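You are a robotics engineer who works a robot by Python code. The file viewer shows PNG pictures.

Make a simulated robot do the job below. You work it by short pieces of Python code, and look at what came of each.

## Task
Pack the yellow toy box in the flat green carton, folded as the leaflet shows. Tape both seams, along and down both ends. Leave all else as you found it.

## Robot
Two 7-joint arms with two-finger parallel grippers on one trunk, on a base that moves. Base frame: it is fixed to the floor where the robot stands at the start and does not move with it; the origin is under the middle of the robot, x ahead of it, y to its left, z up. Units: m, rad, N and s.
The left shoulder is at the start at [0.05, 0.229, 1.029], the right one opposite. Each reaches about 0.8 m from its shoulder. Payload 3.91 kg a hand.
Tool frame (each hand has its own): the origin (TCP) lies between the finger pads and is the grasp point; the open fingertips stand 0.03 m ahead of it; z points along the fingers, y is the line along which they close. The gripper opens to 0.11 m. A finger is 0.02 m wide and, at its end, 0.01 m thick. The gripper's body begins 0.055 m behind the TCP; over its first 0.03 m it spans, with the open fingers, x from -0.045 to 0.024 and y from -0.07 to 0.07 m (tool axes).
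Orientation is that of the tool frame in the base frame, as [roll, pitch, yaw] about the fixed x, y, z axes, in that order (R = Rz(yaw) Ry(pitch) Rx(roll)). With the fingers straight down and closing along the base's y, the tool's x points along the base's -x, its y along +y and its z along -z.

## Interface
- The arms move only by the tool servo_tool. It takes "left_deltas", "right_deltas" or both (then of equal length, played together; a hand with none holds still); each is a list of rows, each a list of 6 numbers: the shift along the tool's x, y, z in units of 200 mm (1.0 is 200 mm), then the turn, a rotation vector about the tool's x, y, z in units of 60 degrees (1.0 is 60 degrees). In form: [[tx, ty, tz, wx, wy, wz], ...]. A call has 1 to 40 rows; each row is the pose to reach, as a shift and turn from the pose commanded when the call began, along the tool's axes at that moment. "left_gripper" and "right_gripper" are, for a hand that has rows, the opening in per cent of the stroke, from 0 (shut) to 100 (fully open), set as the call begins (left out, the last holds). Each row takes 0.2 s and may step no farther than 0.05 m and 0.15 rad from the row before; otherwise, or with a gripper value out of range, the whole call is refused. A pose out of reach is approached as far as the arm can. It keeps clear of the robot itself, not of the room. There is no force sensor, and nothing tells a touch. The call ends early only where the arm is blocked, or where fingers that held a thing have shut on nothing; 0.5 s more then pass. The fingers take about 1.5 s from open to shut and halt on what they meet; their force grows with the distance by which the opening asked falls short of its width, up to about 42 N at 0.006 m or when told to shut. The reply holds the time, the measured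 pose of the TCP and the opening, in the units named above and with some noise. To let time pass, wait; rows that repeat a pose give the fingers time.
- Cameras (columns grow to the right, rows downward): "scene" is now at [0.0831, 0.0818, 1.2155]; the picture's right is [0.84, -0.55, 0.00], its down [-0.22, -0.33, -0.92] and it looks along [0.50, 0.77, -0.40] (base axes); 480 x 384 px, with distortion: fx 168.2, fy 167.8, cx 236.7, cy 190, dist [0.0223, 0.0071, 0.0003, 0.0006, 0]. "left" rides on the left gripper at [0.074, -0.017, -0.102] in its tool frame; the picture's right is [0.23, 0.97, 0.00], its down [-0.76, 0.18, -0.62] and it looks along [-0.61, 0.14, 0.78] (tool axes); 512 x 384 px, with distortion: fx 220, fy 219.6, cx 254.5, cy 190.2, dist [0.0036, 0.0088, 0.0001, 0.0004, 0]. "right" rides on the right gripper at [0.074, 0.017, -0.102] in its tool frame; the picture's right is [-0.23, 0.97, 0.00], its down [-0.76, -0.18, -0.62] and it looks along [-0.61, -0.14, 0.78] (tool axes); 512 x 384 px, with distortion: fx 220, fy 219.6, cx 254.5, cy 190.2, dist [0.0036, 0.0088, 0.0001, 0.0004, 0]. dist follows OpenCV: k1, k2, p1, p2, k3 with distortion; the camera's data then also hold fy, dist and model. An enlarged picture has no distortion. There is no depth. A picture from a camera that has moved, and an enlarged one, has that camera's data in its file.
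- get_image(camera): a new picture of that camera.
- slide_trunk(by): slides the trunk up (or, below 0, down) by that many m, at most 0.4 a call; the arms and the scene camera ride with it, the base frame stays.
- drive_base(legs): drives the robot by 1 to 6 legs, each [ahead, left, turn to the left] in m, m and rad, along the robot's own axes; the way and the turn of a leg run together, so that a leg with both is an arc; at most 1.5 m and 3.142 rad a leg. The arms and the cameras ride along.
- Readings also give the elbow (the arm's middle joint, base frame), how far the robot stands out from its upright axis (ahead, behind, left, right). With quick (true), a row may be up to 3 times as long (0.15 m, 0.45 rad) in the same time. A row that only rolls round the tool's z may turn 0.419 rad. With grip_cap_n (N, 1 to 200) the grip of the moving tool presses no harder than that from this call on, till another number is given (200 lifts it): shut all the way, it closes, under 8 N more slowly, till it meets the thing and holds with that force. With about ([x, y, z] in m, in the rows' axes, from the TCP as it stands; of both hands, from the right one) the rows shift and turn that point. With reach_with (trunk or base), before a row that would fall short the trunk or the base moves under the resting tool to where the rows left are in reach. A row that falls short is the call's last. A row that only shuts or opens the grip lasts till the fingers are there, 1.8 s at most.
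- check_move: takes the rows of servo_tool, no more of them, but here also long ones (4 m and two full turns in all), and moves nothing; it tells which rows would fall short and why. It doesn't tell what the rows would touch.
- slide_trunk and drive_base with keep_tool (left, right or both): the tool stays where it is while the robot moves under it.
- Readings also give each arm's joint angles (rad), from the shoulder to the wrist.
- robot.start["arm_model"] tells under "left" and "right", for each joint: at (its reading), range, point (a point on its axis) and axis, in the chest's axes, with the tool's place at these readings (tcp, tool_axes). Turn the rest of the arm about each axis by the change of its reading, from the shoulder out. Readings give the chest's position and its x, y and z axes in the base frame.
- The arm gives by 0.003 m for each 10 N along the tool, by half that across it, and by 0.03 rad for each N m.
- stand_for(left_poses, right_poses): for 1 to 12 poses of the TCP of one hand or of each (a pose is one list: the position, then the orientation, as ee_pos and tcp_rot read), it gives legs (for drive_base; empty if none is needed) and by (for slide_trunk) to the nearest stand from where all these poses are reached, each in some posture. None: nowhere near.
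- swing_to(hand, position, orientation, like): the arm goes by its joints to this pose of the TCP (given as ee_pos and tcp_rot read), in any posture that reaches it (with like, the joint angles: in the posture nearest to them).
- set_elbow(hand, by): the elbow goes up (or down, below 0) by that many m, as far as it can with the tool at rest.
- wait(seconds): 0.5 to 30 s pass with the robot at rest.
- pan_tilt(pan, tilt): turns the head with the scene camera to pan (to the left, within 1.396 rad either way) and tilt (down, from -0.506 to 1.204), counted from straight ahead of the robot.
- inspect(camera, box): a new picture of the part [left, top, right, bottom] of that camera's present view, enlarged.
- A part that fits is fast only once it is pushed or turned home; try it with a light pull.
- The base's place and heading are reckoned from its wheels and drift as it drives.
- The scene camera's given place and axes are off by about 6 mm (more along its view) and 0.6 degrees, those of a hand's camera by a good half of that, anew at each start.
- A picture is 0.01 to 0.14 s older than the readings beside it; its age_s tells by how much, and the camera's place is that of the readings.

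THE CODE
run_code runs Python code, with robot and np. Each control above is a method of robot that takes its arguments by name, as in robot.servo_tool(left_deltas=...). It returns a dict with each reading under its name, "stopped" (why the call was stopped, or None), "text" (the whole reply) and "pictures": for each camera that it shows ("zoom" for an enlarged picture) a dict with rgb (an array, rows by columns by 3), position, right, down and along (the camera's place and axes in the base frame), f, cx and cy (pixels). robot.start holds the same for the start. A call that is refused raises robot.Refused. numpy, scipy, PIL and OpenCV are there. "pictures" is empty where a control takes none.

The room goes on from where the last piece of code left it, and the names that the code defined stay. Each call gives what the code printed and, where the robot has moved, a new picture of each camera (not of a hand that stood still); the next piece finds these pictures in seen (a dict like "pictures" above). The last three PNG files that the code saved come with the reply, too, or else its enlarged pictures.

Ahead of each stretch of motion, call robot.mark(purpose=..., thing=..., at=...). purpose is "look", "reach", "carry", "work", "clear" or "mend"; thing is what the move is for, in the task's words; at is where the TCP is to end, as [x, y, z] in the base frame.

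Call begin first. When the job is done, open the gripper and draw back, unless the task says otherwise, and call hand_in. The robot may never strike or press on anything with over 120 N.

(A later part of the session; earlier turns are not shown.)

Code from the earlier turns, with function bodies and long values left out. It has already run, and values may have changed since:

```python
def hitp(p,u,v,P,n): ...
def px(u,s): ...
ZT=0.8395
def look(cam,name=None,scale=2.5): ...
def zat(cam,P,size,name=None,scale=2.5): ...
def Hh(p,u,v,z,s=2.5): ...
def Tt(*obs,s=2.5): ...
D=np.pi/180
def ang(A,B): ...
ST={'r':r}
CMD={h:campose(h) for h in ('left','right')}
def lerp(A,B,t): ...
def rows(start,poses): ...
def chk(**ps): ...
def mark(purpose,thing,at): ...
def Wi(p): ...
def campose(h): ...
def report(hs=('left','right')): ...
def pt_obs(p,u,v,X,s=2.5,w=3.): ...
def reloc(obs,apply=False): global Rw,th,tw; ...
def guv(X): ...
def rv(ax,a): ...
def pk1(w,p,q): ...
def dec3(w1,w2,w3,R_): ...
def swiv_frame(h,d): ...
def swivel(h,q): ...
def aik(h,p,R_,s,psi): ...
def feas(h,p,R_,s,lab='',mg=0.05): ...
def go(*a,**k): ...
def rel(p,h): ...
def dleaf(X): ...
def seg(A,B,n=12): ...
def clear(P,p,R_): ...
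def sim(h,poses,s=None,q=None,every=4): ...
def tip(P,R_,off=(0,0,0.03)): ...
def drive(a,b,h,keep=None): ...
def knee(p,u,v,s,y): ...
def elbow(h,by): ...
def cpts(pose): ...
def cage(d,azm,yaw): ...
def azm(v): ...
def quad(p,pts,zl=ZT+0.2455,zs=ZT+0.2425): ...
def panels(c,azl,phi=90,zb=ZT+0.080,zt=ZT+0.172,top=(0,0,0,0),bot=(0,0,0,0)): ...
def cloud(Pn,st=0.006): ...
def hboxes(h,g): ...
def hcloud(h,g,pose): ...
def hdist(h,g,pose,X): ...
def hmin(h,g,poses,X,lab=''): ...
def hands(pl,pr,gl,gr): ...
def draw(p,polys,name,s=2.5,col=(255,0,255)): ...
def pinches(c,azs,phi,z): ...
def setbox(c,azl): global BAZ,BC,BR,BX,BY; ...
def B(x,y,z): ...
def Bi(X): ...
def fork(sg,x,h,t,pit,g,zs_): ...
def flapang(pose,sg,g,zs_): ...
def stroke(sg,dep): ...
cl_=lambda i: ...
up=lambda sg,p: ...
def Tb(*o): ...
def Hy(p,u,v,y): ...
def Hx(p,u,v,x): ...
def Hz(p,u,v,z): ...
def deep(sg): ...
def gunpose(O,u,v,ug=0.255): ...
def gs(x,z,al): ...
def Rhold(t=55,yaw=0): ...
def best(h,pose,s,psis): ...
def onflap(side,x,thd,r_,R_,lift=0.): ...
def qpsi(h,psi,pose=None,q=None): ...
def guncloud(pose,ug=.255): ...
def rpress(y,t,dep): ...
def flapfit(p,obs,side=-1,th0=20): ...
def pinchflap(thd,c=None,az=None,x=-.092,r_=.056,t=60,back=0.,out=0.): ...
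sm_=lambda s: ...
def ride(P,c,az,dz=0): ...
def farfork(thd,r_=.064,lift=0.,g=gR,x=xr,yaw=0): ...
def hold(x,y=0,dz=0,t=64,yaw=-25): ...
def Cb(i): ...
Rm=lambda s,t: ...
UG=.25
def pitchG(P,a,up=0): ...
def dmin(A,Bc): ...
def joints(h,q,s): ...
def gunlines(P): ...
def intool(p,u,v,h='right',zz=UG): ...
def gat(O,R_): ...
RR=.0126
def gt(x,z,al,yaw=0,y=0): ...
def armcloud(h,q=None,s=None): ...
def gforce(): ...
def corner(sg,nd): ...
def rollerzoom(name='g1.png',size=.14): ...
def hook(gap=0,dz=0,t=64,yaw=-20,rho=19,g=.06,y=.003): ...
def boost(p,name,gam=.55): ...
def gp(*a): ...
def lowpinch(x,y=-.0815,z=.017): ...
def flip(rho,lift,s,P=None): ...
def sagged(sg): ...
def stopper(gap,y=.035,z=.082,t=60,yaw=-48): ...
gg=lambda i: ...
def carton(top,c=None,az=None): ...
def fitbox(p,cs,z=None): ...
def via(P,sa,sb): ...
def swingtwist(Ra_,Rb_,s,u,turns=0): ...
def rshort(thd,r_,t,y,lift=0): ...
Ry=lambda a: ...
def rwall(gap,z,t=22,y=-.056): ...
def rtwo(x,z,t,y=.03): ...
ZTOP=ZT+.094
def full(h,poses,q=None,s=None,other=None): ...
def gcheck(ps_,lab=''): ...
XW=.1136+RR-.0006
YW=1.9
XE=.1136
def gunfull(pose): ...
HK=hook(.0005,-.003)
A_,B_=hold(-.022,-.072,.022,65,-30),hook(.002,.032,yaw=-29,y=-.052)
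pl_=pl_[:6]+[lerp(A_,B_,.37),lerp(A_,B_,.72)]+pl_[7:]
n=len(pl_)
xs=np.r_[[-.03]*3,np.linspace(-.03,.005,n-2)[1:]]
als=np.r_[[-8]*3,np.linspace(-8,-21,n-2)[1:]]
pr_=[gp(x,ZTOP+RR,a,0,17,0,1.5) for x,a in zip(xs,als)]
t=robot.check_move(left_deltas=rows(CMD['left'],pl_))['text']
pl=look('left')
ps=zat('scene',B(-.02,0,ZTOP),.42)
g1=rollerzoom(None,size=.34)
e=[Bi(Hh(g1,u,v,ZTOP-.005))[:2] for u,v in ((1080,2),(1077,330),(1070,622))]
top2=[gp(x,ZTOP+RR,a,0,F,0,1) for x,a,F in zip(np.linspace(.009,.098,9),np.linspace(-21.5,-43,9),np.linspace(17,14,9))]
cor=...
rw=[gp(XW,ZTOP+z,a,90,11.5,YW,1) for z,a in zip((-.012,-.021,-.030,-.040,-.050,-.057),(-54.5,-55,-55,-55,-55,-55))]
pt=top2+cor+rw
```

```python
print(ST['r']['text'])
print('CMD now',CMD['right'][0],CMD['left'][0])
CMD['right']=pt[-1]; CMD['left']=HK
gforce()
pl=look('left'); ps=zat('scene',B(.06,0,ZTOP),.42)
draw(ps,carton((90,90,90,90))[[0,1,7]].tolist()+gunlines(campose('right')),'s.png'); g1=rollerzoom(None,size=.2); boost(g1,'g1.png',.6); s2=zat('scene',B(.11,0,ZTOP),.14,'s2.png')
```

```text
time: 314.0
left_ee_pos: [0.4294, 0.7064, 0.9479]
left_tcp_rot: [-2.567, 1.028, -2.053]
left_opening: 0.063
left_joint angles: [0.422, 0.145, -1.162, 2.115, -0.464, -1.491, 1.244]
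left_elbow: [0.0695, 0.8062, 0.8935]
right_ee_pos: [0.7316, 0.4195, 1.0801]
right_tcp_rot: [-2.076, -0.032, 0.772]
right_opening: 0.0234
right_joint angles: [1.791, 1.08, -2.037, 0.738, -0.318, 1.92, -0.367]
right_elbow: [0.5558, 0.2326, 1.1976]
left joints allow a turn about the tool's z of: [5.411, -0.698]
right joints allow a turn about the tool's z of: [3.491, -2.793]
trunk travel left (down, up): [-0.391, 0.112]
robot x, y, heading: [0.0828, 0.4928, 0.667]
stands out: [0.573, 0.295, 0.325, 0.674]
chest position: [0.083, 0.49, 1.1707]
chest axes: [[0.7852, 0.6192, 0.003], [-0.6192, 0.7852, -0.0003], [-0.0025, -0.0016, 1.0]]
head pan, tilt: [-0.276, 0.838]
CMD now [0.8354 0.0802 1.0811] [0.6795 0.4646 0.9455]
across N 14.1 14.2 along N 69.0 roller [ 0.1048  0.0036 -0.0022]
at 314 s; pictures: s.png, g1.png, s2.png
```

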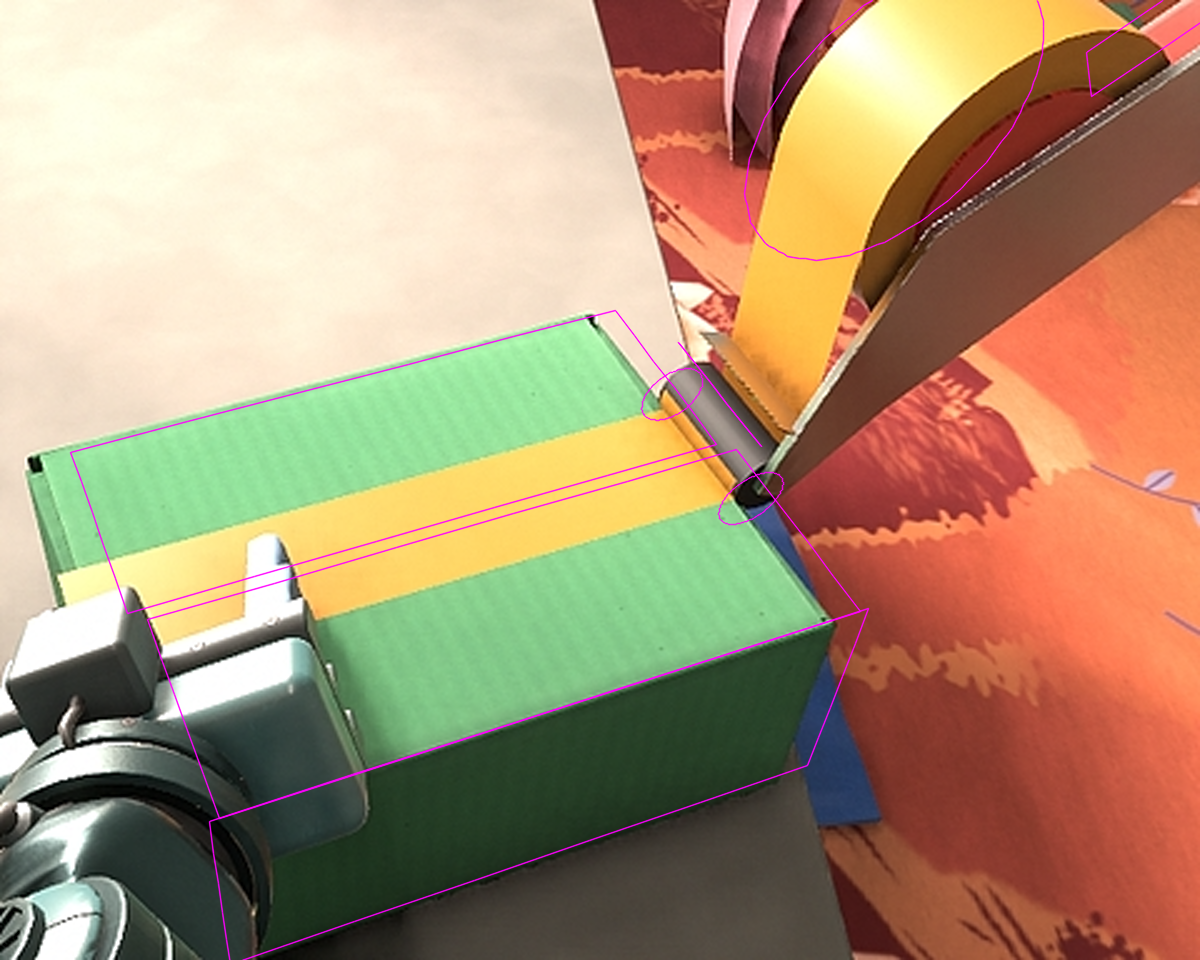

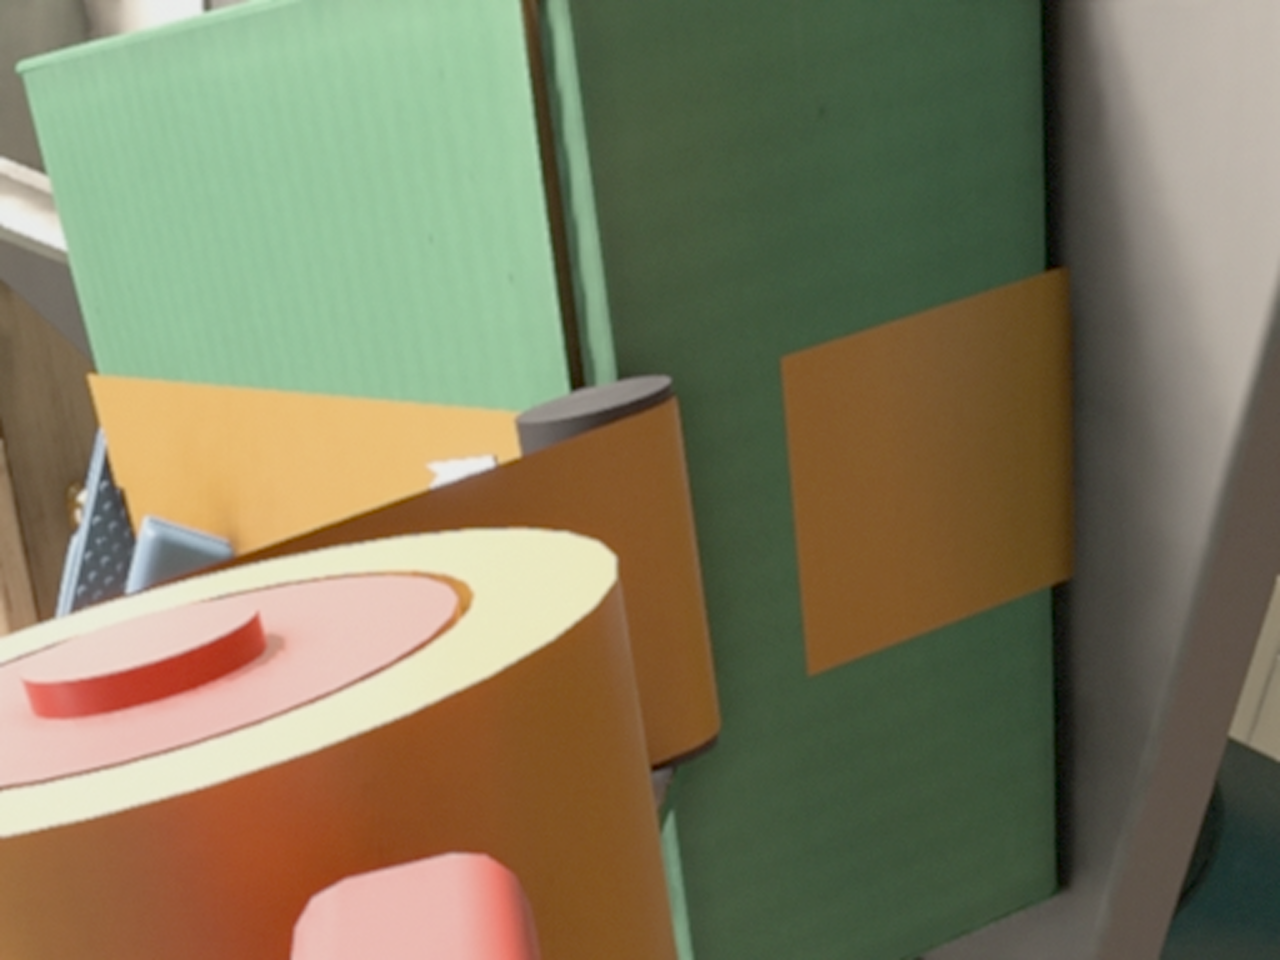

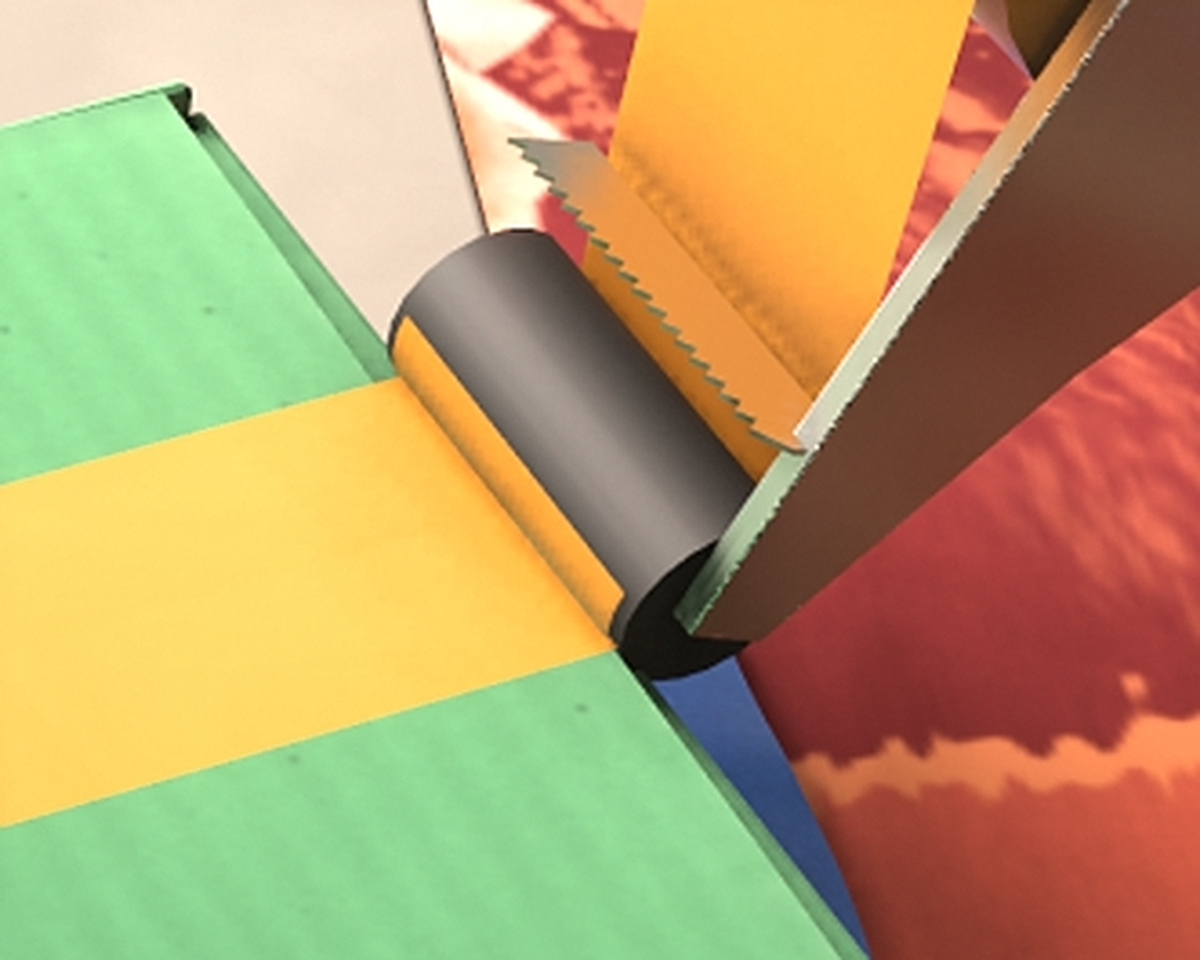

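```python
U1=gp(XE-.003,ZTOP+.011,-51,15,6,YW)
pu=[rw[4],rw[3],rw[2],rw[1],lerp(rw[0],U1,.3),lerp(rw[0],U1,.7),U1]
print([(Bi(p[0]+p[1]@[0,.032,UG])-[0,0,ZTOP]).round(4)[[0,2]] for p in [CMD['right']]+pu])
mark('mend','tape gun caught on the top edge',U1[0])
rr=robot.servo_tool(right_deltas=rows(CMD['right'],pu)); ST['r']=rr; CMD['right']=U1; print(rr['stopped']); report(); gforce()
pl=look('left'); ps=zat('scene',B(.03,0,ZTOP),.42)
draw(ps,carton((90,90,90,90))[[0,1,7]].tolist()+gunlines(campose('right')),'s.png'); g1=rollerzoom(None,size=.2); boost(g1,'g1.png',.6); s2=zat('scene',B(.11,0,ZTOP),.14,'s2.png')
```

```text
[array([ 0.1101, -0.0442]), array([ 0.1101, -0.0372]), array([ 0.1101, -0.0272]), array([ 0.1101, -0.0172]), array([ 0.1101, -0.0082]), array([0.1099, 0.0033]), array([0.11  , 0.0067]), array([0.1101, 0.0094])]
None
left cmd [0.6817 0.4553 0.9434] | meas [-0.8  1.6  2.3] cam [0.3 1.1 3.6] fk [-2.4  3.4  2.8] rot [-0.4 -0.3  0.3] open 0.0607 elb [0.39 0.7  0.89] q [ 0.43  0.14 -1.17  2.12 -0.44 -1.46  1.25]
right cmd [0.8301 0.1033 1.1251] | meas [1.5 0.8 1.4] cam [0.4 1.2 2.6] fk [-0.   2.8  1. ] rot [-0.3  0.1 -0.2] open 0.0219 elb [ 0.58 -0.03  1.23] q [ 2.03  1.1  -2.08  0.95 -0.48  1.84 -0.17]
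t 316.6 stand [ 0.2744  0.413  13.9005  1.1709]
across N -0.7 -0.6 along N 3.0 roller [0.1105 0.001  0.0105]
at 317 s; pictures: scene, right, left, s.png, g1.png, s2.png
```

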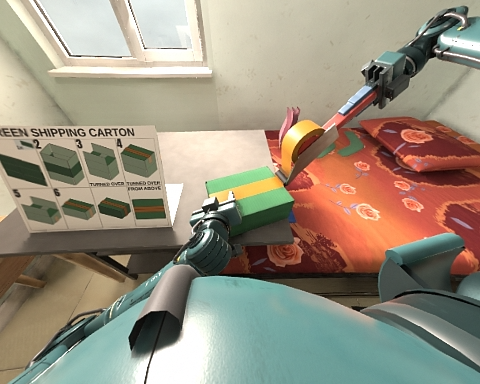

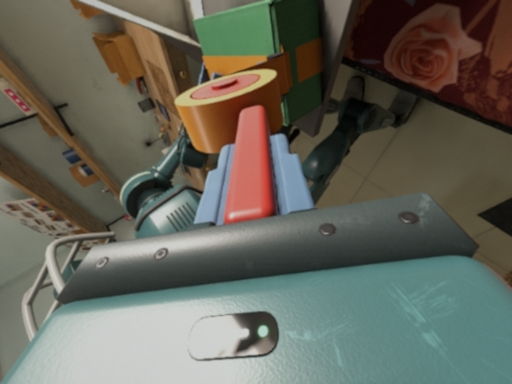

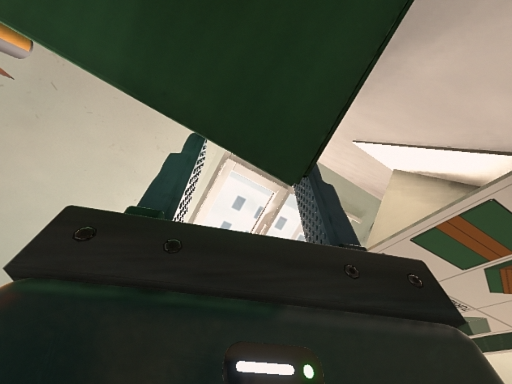

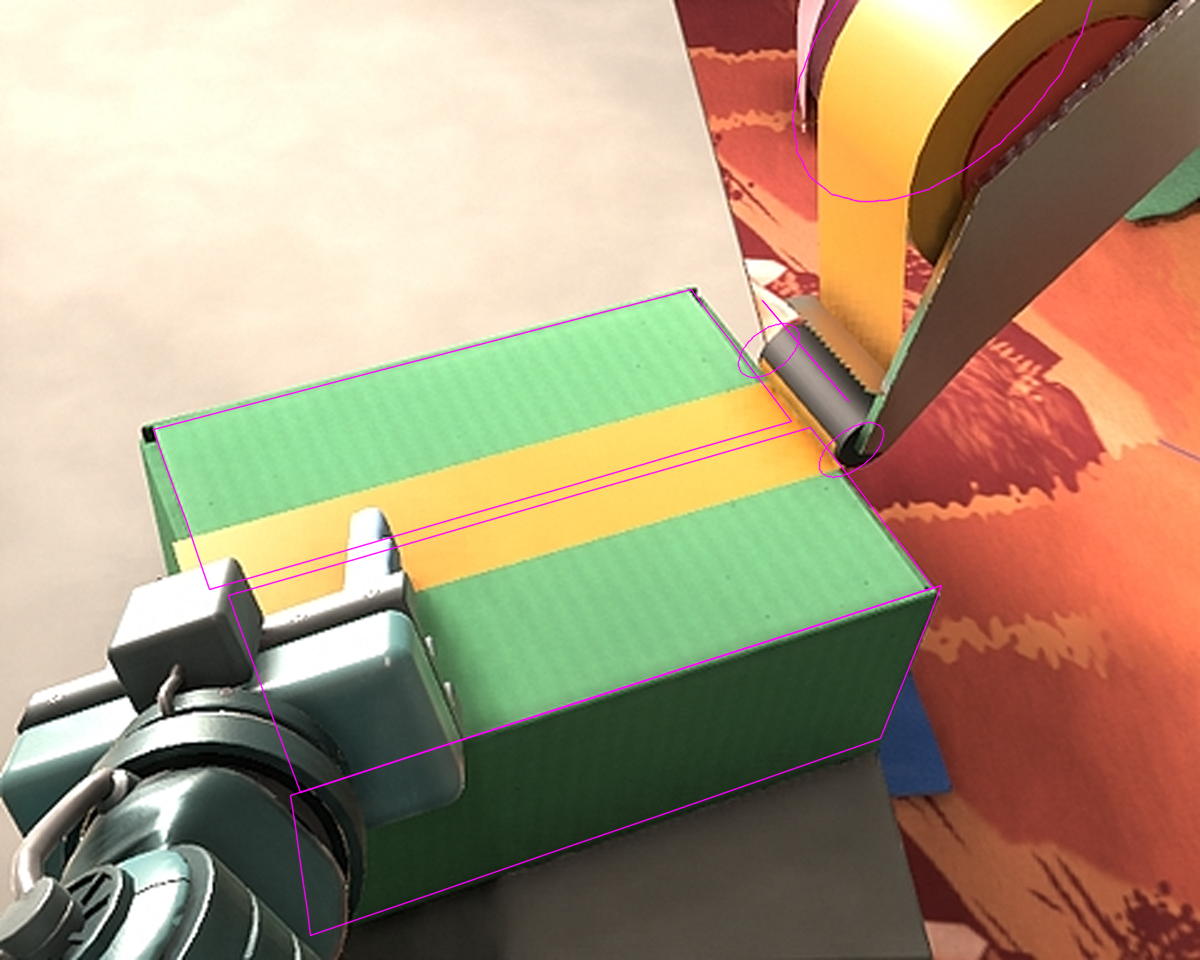

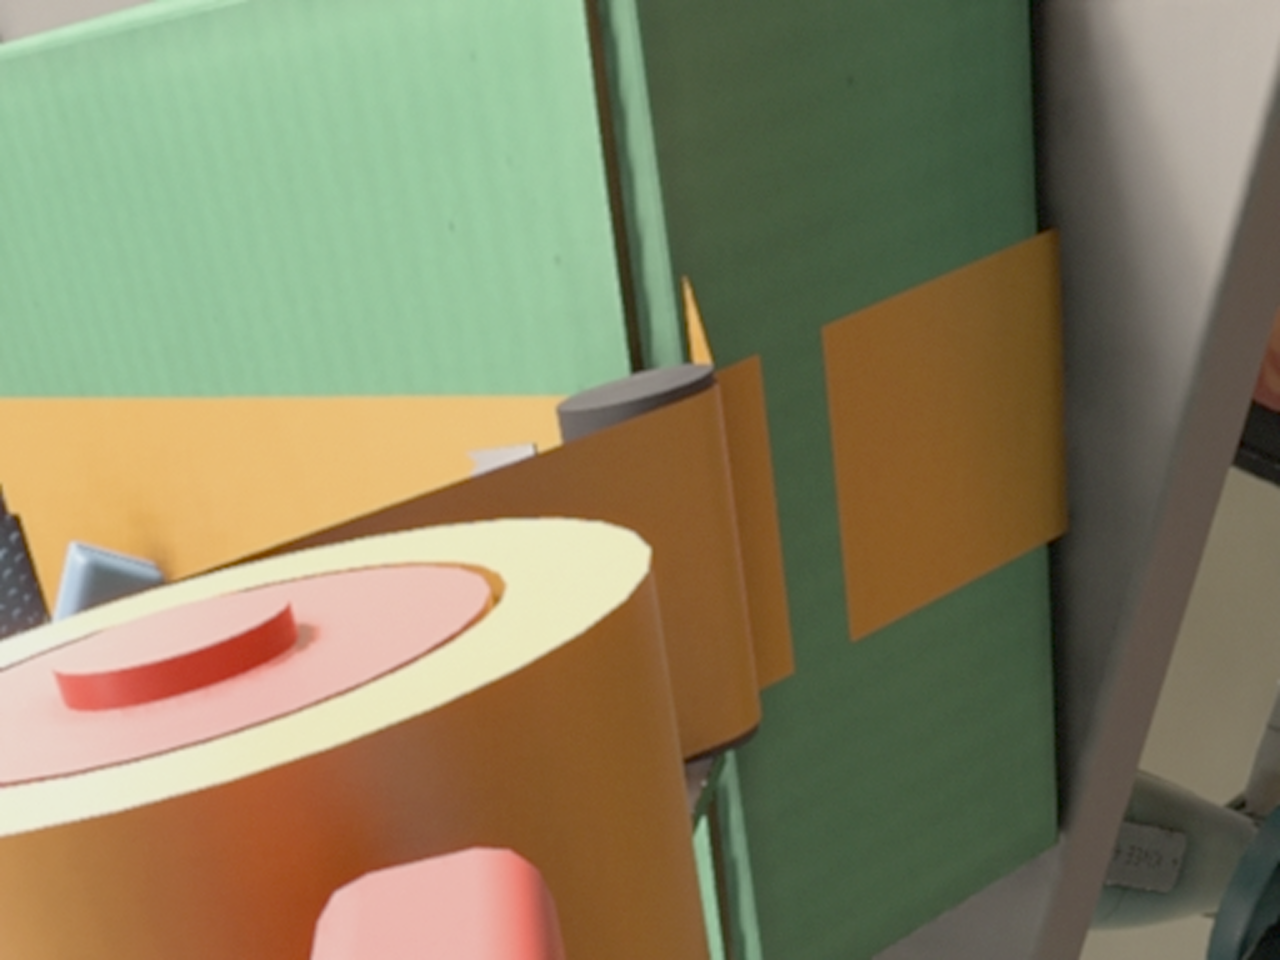

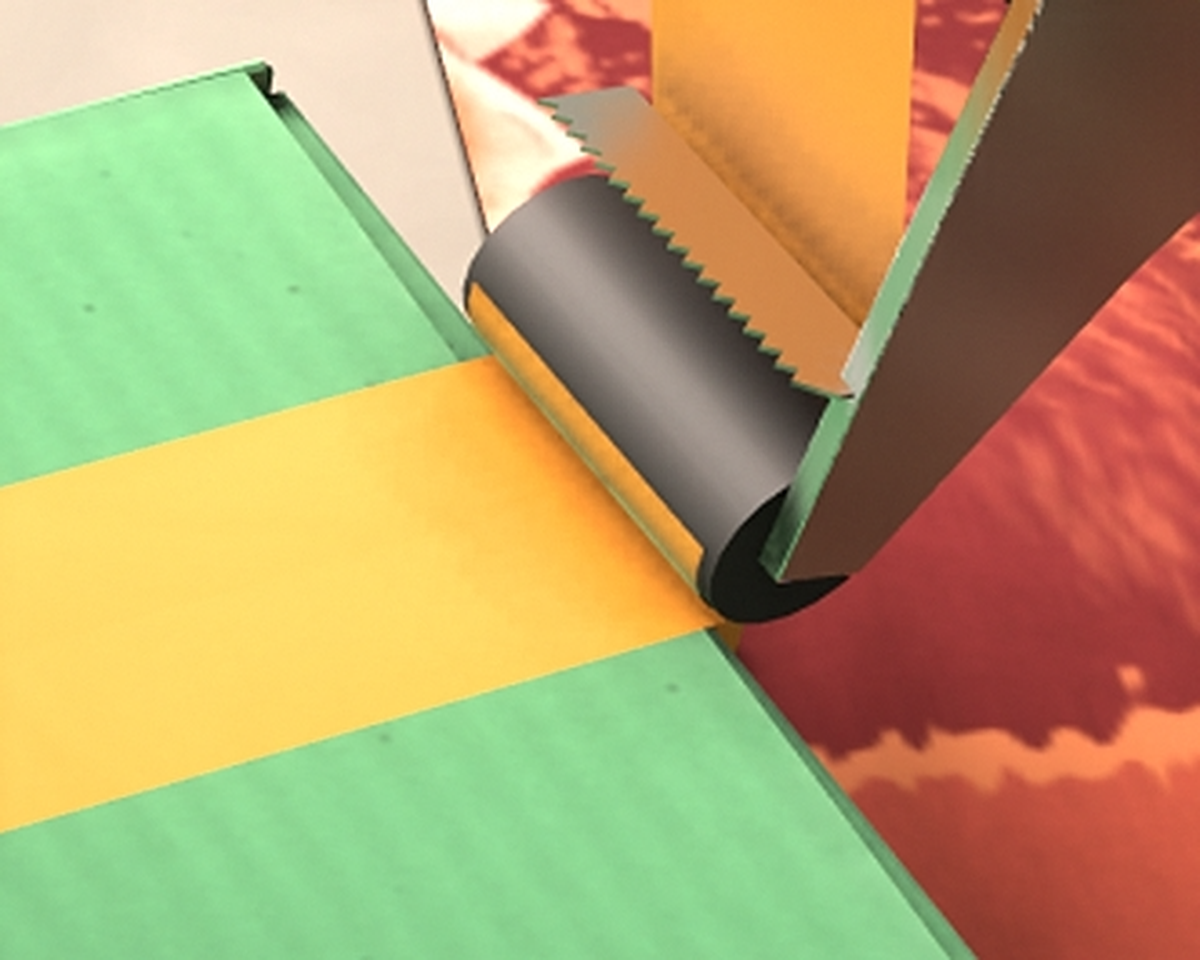

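```python
pr=look('right'); Pc=campose('right')
def intool2(p,u,v,zz=None,xx=None):
    q=rel(p,'right'); P=CMD['right']
    if zz is not None: X=hitp(q,px(u,2.5),px(v,2.5),P[0]+P[1][:,2]*zz,P[1][:,2])
    else: X=hitp(q,px(u,2.5),px(v,2.5),P[0]+P[1][:,0]*xx,P[1][:,0])
    return ((X-P[0])@P[1]).round(4)
for zz in (.25,.245):
    print(zz,[intool2(g1,u,v,zz) for u,v in ((636,391),(713,371),(559,411),(758,737))])
X,e=Tt((g1,682,750),(s2,782,553)); print('near face centre',(X-Pc[0])@Pc[1],e,Bi(X)-[0,0,ZTOP])
print('blade far corner',(Tt((g1,468,455),(s2,537,101))[0]-Pc[0])@Pc[1],Tt((g1,468,455),(s2,537,101))[1])
for a,b in (((558,260),(294,289)),((452,227),(89,308)),((511,159),(245,208))): print('dots',Tb((g1,*a),(s2,*b)))
print('wall top edge',[Bi(Hh(g1,u,v,ZTOP-.005))[:2].round(4) for u,v in ((637,2),(686,360),(762,955))])
print('wall bottom edge',[Bi(Hh(g1,u,v,ZT+.004))[:2].round(4) for u,v in ((1030,2),(1037,230),(1058,832))])
print('tape',[Hx(g1,u,v,.113).round(4) for u,v in ((759,356),(795,671),(822,328),(851,641),(1057,229),(1067,531))])
draw(rel(pr,'right'),gunlines(CMD['right']),'r.png'); pl=look('left'); l2=zat('left',B(.11,0,ZTOP+.01),.12,'l.png')
```

```text
0.25 [array([0.0227, 0.0332, 0.25  ]), array([0.0226, 0.045 , 0.25  ]), array([0.0227, 0.0213, 0.25  ]), array([-0.0313,  0.0447,  0.25  ])]
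0.245 [array([0.0234, 0.033 , 0.245 ]), array([0.0233, 0.0446, 0.245 ]), array([0.0235, 0.0212, 0.245 ]), array([-0.0298,  0.0443,  0.245 ])]
near face centre [-0.0293  0.0318  0.2462] 0.0 [ 0.1137 -0.0283  0.0138]
blade far corner [0.0223 0.0071 0.2335] 0.0004
dots (array([0.0895, 0.0397, 0.0973]), 0.0006)
dots (array([0.065 , 0.0455, 0.0973]), 0.0006)
dots (array([0.0881, 0.0528, 0.1011]), 0.0019)
wall top edge [array([0.1045, 0.0687]), array([0.1058, 0.0239]), array([ 0.1072, -0.0733])]
wall bottom edge [array([0.1058, 0.0531]), array([0.1062, 0.0216]), array([ 0.1084, -0.0831])]
tape [array([0.113 , 0.0221, 0.0804]), array([ 0.113 , -0.0255,  0.0792]), array([0.113 , 0.0222, 0.0659]), array([ 0.113 , -0.0253,  0.065 ]), array([0.113 , 0.0221, 0.0073]), array([ 0.113 , -0.0256,  0.0058])]
at 317 s; pictures: r.png, l.png
```

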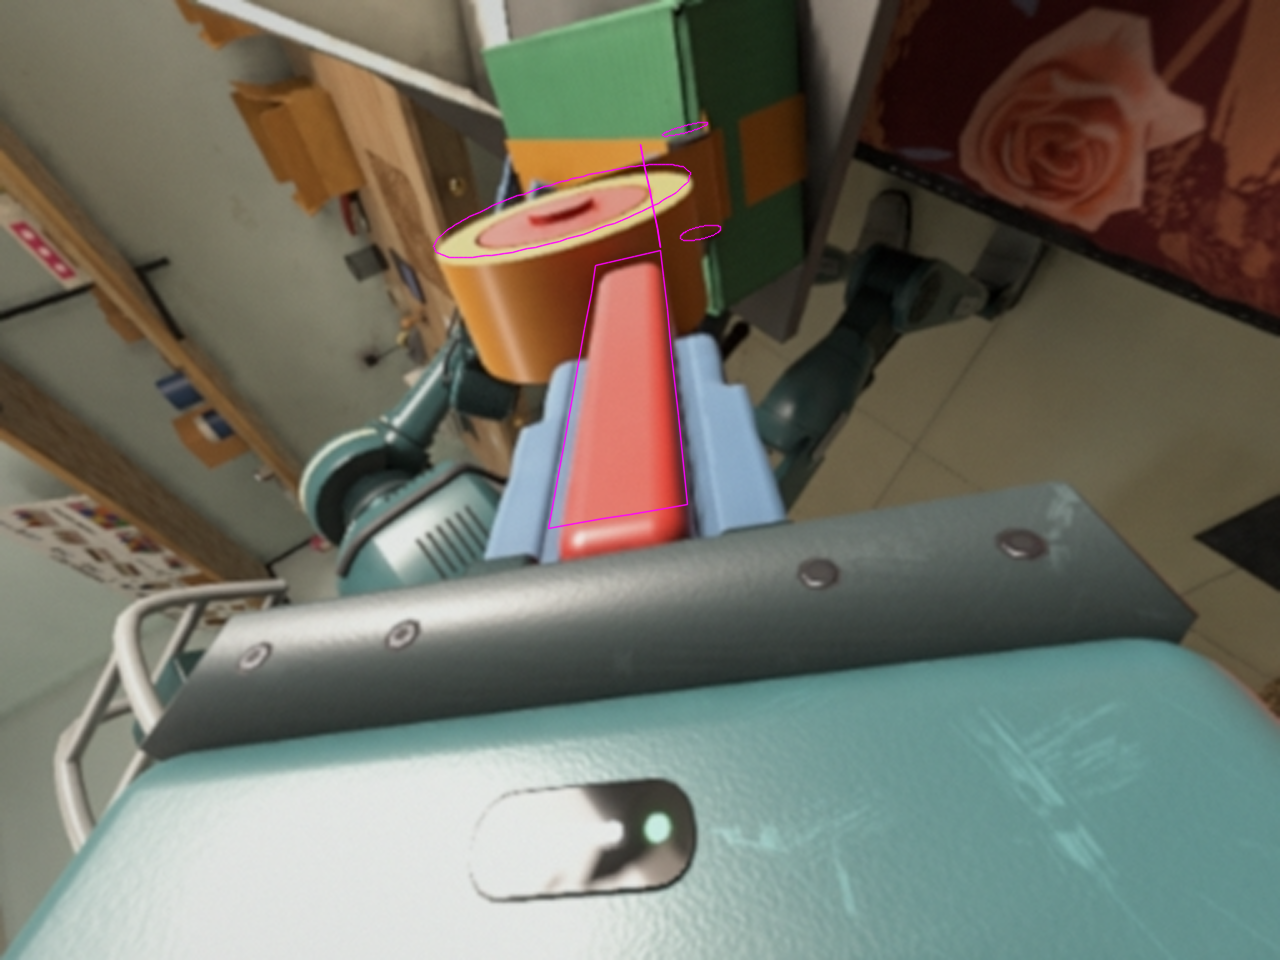

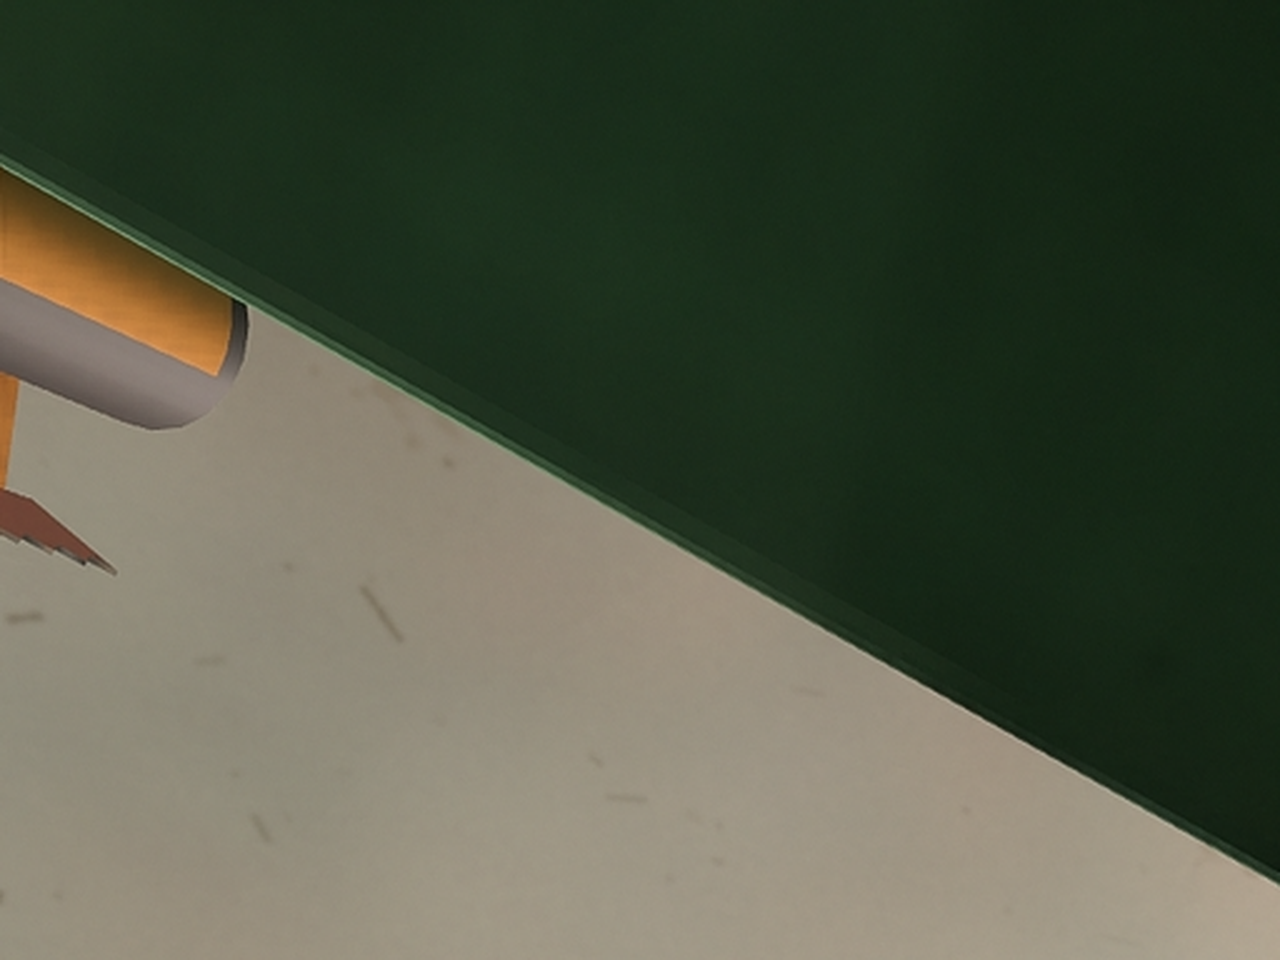

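```python
UG=.247; XR_=XW-.002
pw=[gp(XE+.009,ZTOP+.009,-52.5,45,0,YW,1),gp(XE+.016,ZTOP-.003,-54,80,0,YW,1),gp(XE+.014,ZTOP-.016,-55,90,0,YW,1),gp(XR_,ZTOP-.022,-55.5,90,5,YW,1),gp(XR_,ZTOP-.028,-56,90,10,YW,1)]+[gp(XR_,ZTOP+z,-56,90,10.5,YW,1) for z in (-.035,-.043,-.051,-.057)]
print([(Bi(p[0]+p[1]@[0,.032,UG])-[0,0,ZTOP]).round(4)[[0,2]] for p in [CMD['right']]+pw])
sim('right',pw,every=2); assert ST['short']==0
t=robot.check_move(right_deltas=rows(CMD['right'],pw))['text']; print(t); assert 'every row' in t
mark('work','tape down the right end',pw[-1][0])
rr=robot.servo_tool(right_deltas=rows(CMD['right'],pw)); ST['r']=rr; CMD['right']=pw[-1]; print(rr['stopped']); report(); gforce()
ps=zat('scene',B(.05,0,ZTOP),.42)
draw(ps,carton((90,90,90,90))[[0,1,7]].tolist()+gunlines(campose('right')),'s.png'); g1=rollerzoom(None,size=.2); boost(g1,'g1.png',.6)
```

```text
[array([0.1124, 0.0113]), array([0.1204, 0.0112]), array([ 0.1271, -0.0005]), array([ 0.1249, -0.0133]), array([ 0.1155, -0.015 ]), array([ 0.1103, -0.0167]), array([ 0.1098, -0.0233]), array([ 0.1098, -0.0313]), array([ 0.1098, -0.0393]), array([ 0.1098, -0.0453])]
0 [0.834 0.091 1.12 ] q [ 1.98  1.09 -2.08  0.85 -0.45  1.89 -0.23] psi 102 elb [ 0.59 -0.02  1.23] wr [ 0.89 -0.05  1.24] 
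2 [0.838 0.08  1.088] q [ 1.87  1.07 -2.08  0.76 -0.41  1.91 -0.33] psi 106 elb [ 0.6  -0.01  1.21] wr [ 0.89 -0.07  1.2 ] 
4 [0.835 0.091 1.081] q [ 1.87  1.09 -2.08  0.83 -0.39  1.86 -0.31] psi 106 elb [ 0.59 -0.02  1.21] wr [ 0.89 -0.06  1.19] 
6 [0.835 0.092 1.067] q [ 1.84  1.09 -2.09  0.84 -0.39  1.84 -0.34] psi 107 elb [ 0.59 -0.02  1.2 ] wr [ 0.89 -0.06  1.17] 
8 [0.835 0.092 1.053] q [ 1.81  1.09 -2.09  0.84 -0.38  1.82 -0.37] psi 109 elb [ 0.59 -0.02  1.2 ] wr [ 0.89 -0.06  1.16] 
right leaflet clearance [0.518 0.611 0.487] [0 8 0]
every row is in reach
None
left cmd [0.6817 0.4553 0.9434] | meas [-0.9  1.7  2.2] cam [0.2 1.3 3.6] fk [-2.7  3.5  2.4] rot [-0.4 -0.4  0.4] open 0.0607 elb [0.39 0.7  0.89] q [ 0.42  0.14 -1.17  2.12 -0.45 -1.46  1.25]
right cmd [0.8346 0.0917 1.0528] | meas [ 1.  -3.1 -0.5] cam [ 1.5 -2.3 -0.1] fk [ 0.1 -1.4 -0.8] rot [-2.2 -0.7 -0.4] open 0.0219 elb [ 0.59 -0.03  1.2 ] q [ 1.82  1.11 -2.06  0.87 -0.44  1.8  -0.35]
t 318.9 stand [ 0.2744  0.413  13.9005  1.1709]
across N -5.4 -5.4 along N 7.0 roller [ 0.1196  0.0021 -0.0533]
at 319 s; pictures: scene, right, s.png, g1.png
```

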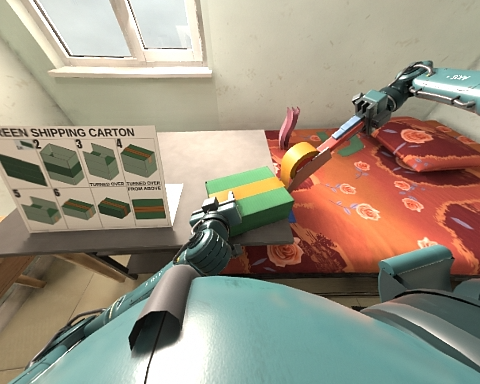

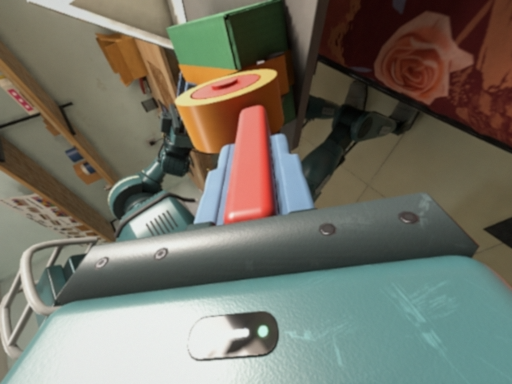

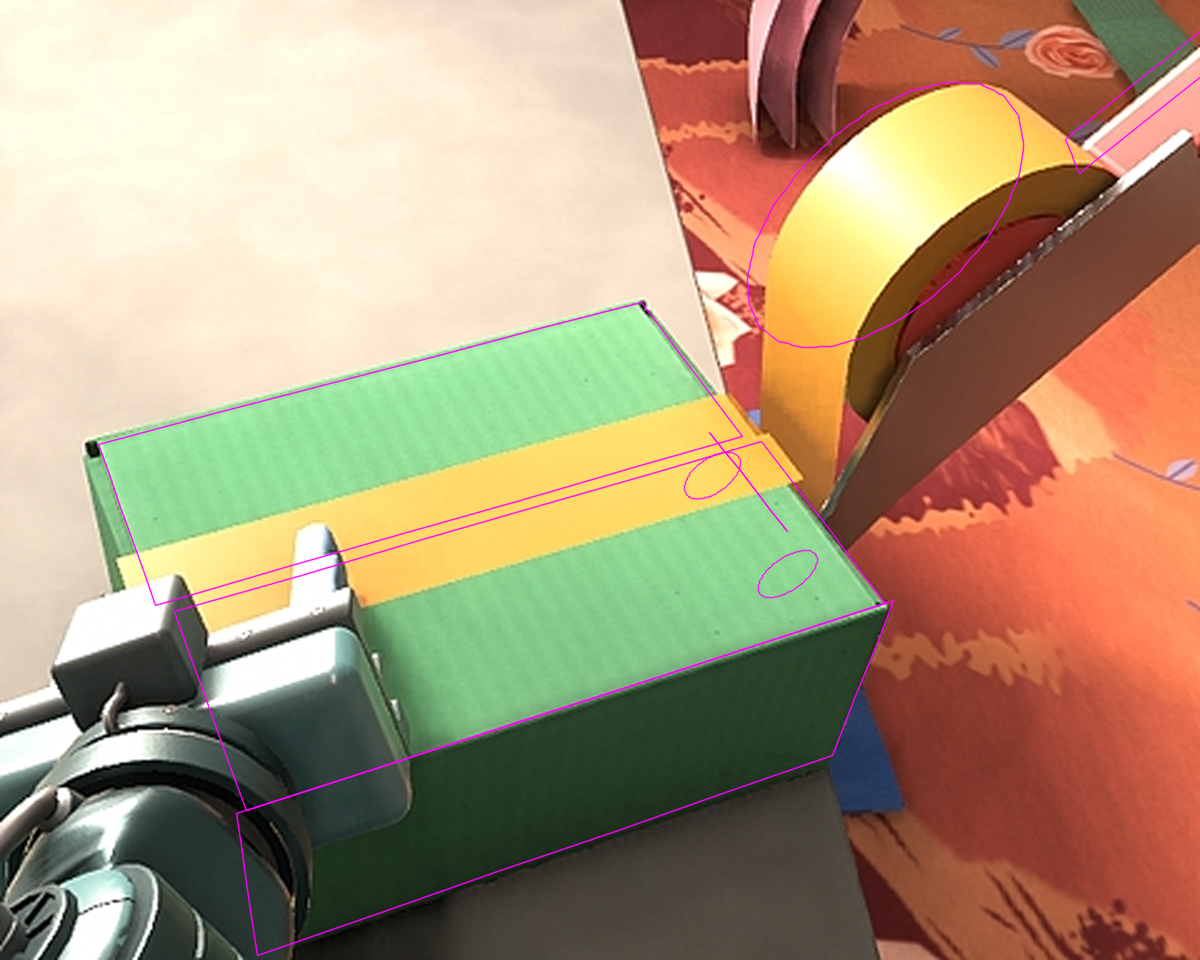

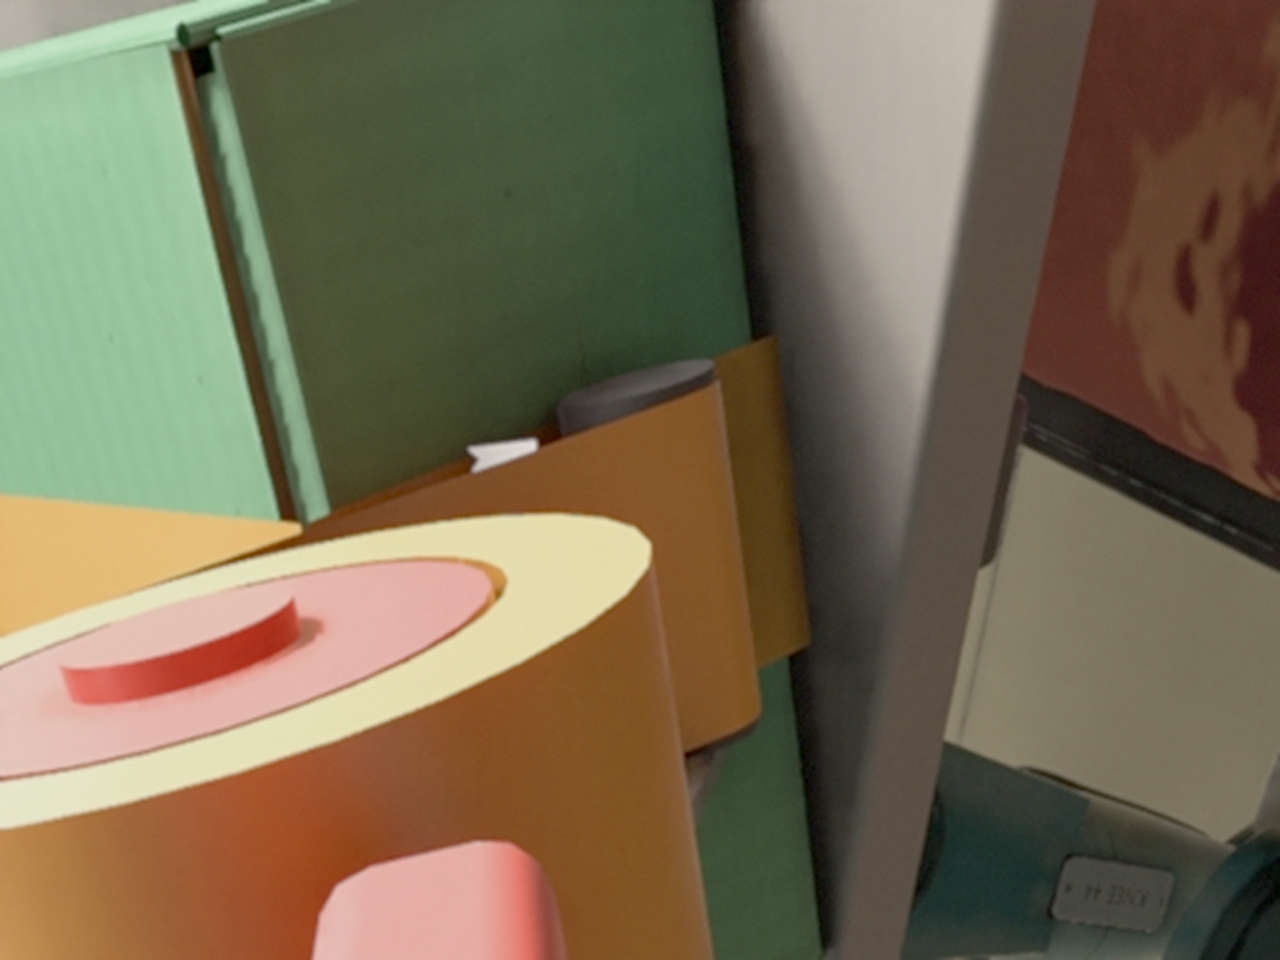

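```python
z1=zat('right',B(.112,.022,ZTOP-.033),.085); boost(z1,'z1.png',.45)
print([Hx(z1,u,v,.112) for u,v in ((640,480),)])
gforce()
```

```text
[array([0.112, 0.022, 0.061])]
across N -5.4 -5.4 along N 7.0 roller [ 0.1196  0.0021 -0.0533]
at 319 s; pictures: z1.png
```

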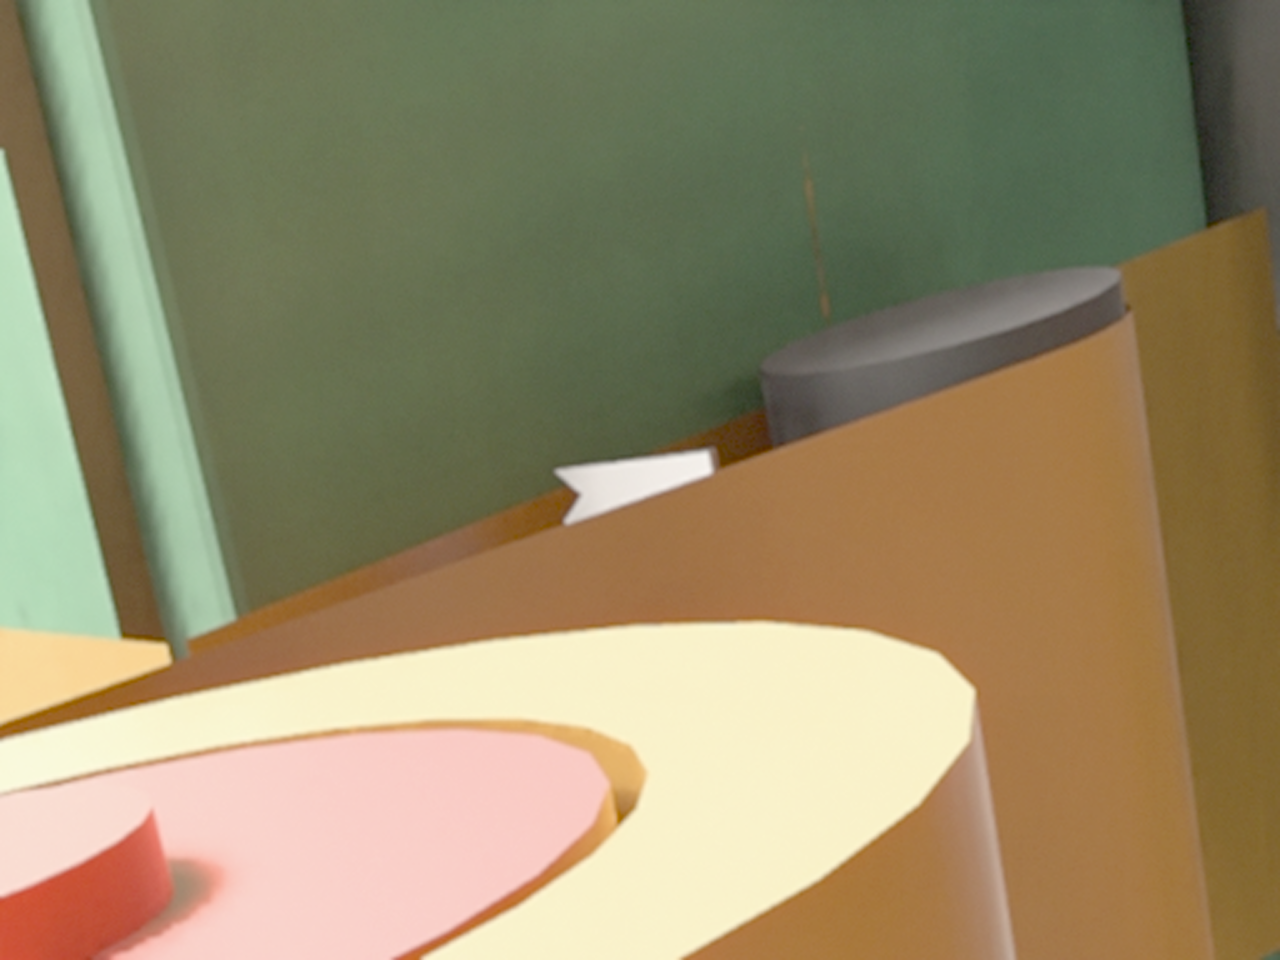

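```python
pcut=[gp(x,ZTOP-.058,a,90,F,YW) for x,a,F in ((.1225,-52,9.5),(.122,-47.5,8),(.122,-43,7),(.122,-39,6))]
sim('right',pcut); assert ST['short']==0
mark('work','cut the tape',pcut[-1][0])
go(right=pcut); gforce(); report(('left',))
ps=zat('scene',B(.05,0,ZTOP),.42,'s.png'); g1=rollerzoom(None,size=.14); boost(g1,'g1.png',.5)
```

```text
0 [0.83  0.105 1.065] q [ 1.88  1.13 -2.07  0.98 -0.48  1.75 -0.28] psi 104 elb [ 0.58 -0.03  1.21] wr [ 0.88 -0.04  1.18] 
3 [0.814 0.145 1.094] q [ 2.09  1.17 -2.08  1.28 -0.7   1.62 -0.02] psi 98 elb [ 0.56 -0.04  1.23] wr [0.86 0.03 1.24] 
right leaflet clearance [0.518 0.549 0.434] [0 3 3]
right cmd [0.8145 0.1451 1.0944] | meas [ 1.7 -2.6 -0.4] cam [ 2.3 -2.4  0.2] fk [ 1.5 -1.7  0.6] rot [-2.2 -1.1 -0.4] open 0.0219 elb [ 0.56 -0.04  1.23] q [ 2.14  1.17 -2.14  1.3  -0.72  1.6  -0.01]
t 320.0 stand [ 0.2744  0.413  13.9005  1.1706]
across N -5.8 -5.8 along N 6.0 roller [ 0.1218  0.0035 -0.0569]
left cmd [0.6817 0.4553 0.9434] | meas [-1.9  2.8  3. ] cam [-0.8  2.4  2.8] fk [-2.5  3.8  2.6] rot [-0.3 -0.3  0.5] open 0.0608 elb [0.39 0.7  0.89] q [ 0.42  0.14 -1.16  2.12 -0.45 -1.47  1.25]
t 320.0 stand [ 0.2744  0.413  13.9005  1.1706]
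at 320 s; pictures: scene, right, s.png, g1.png
```

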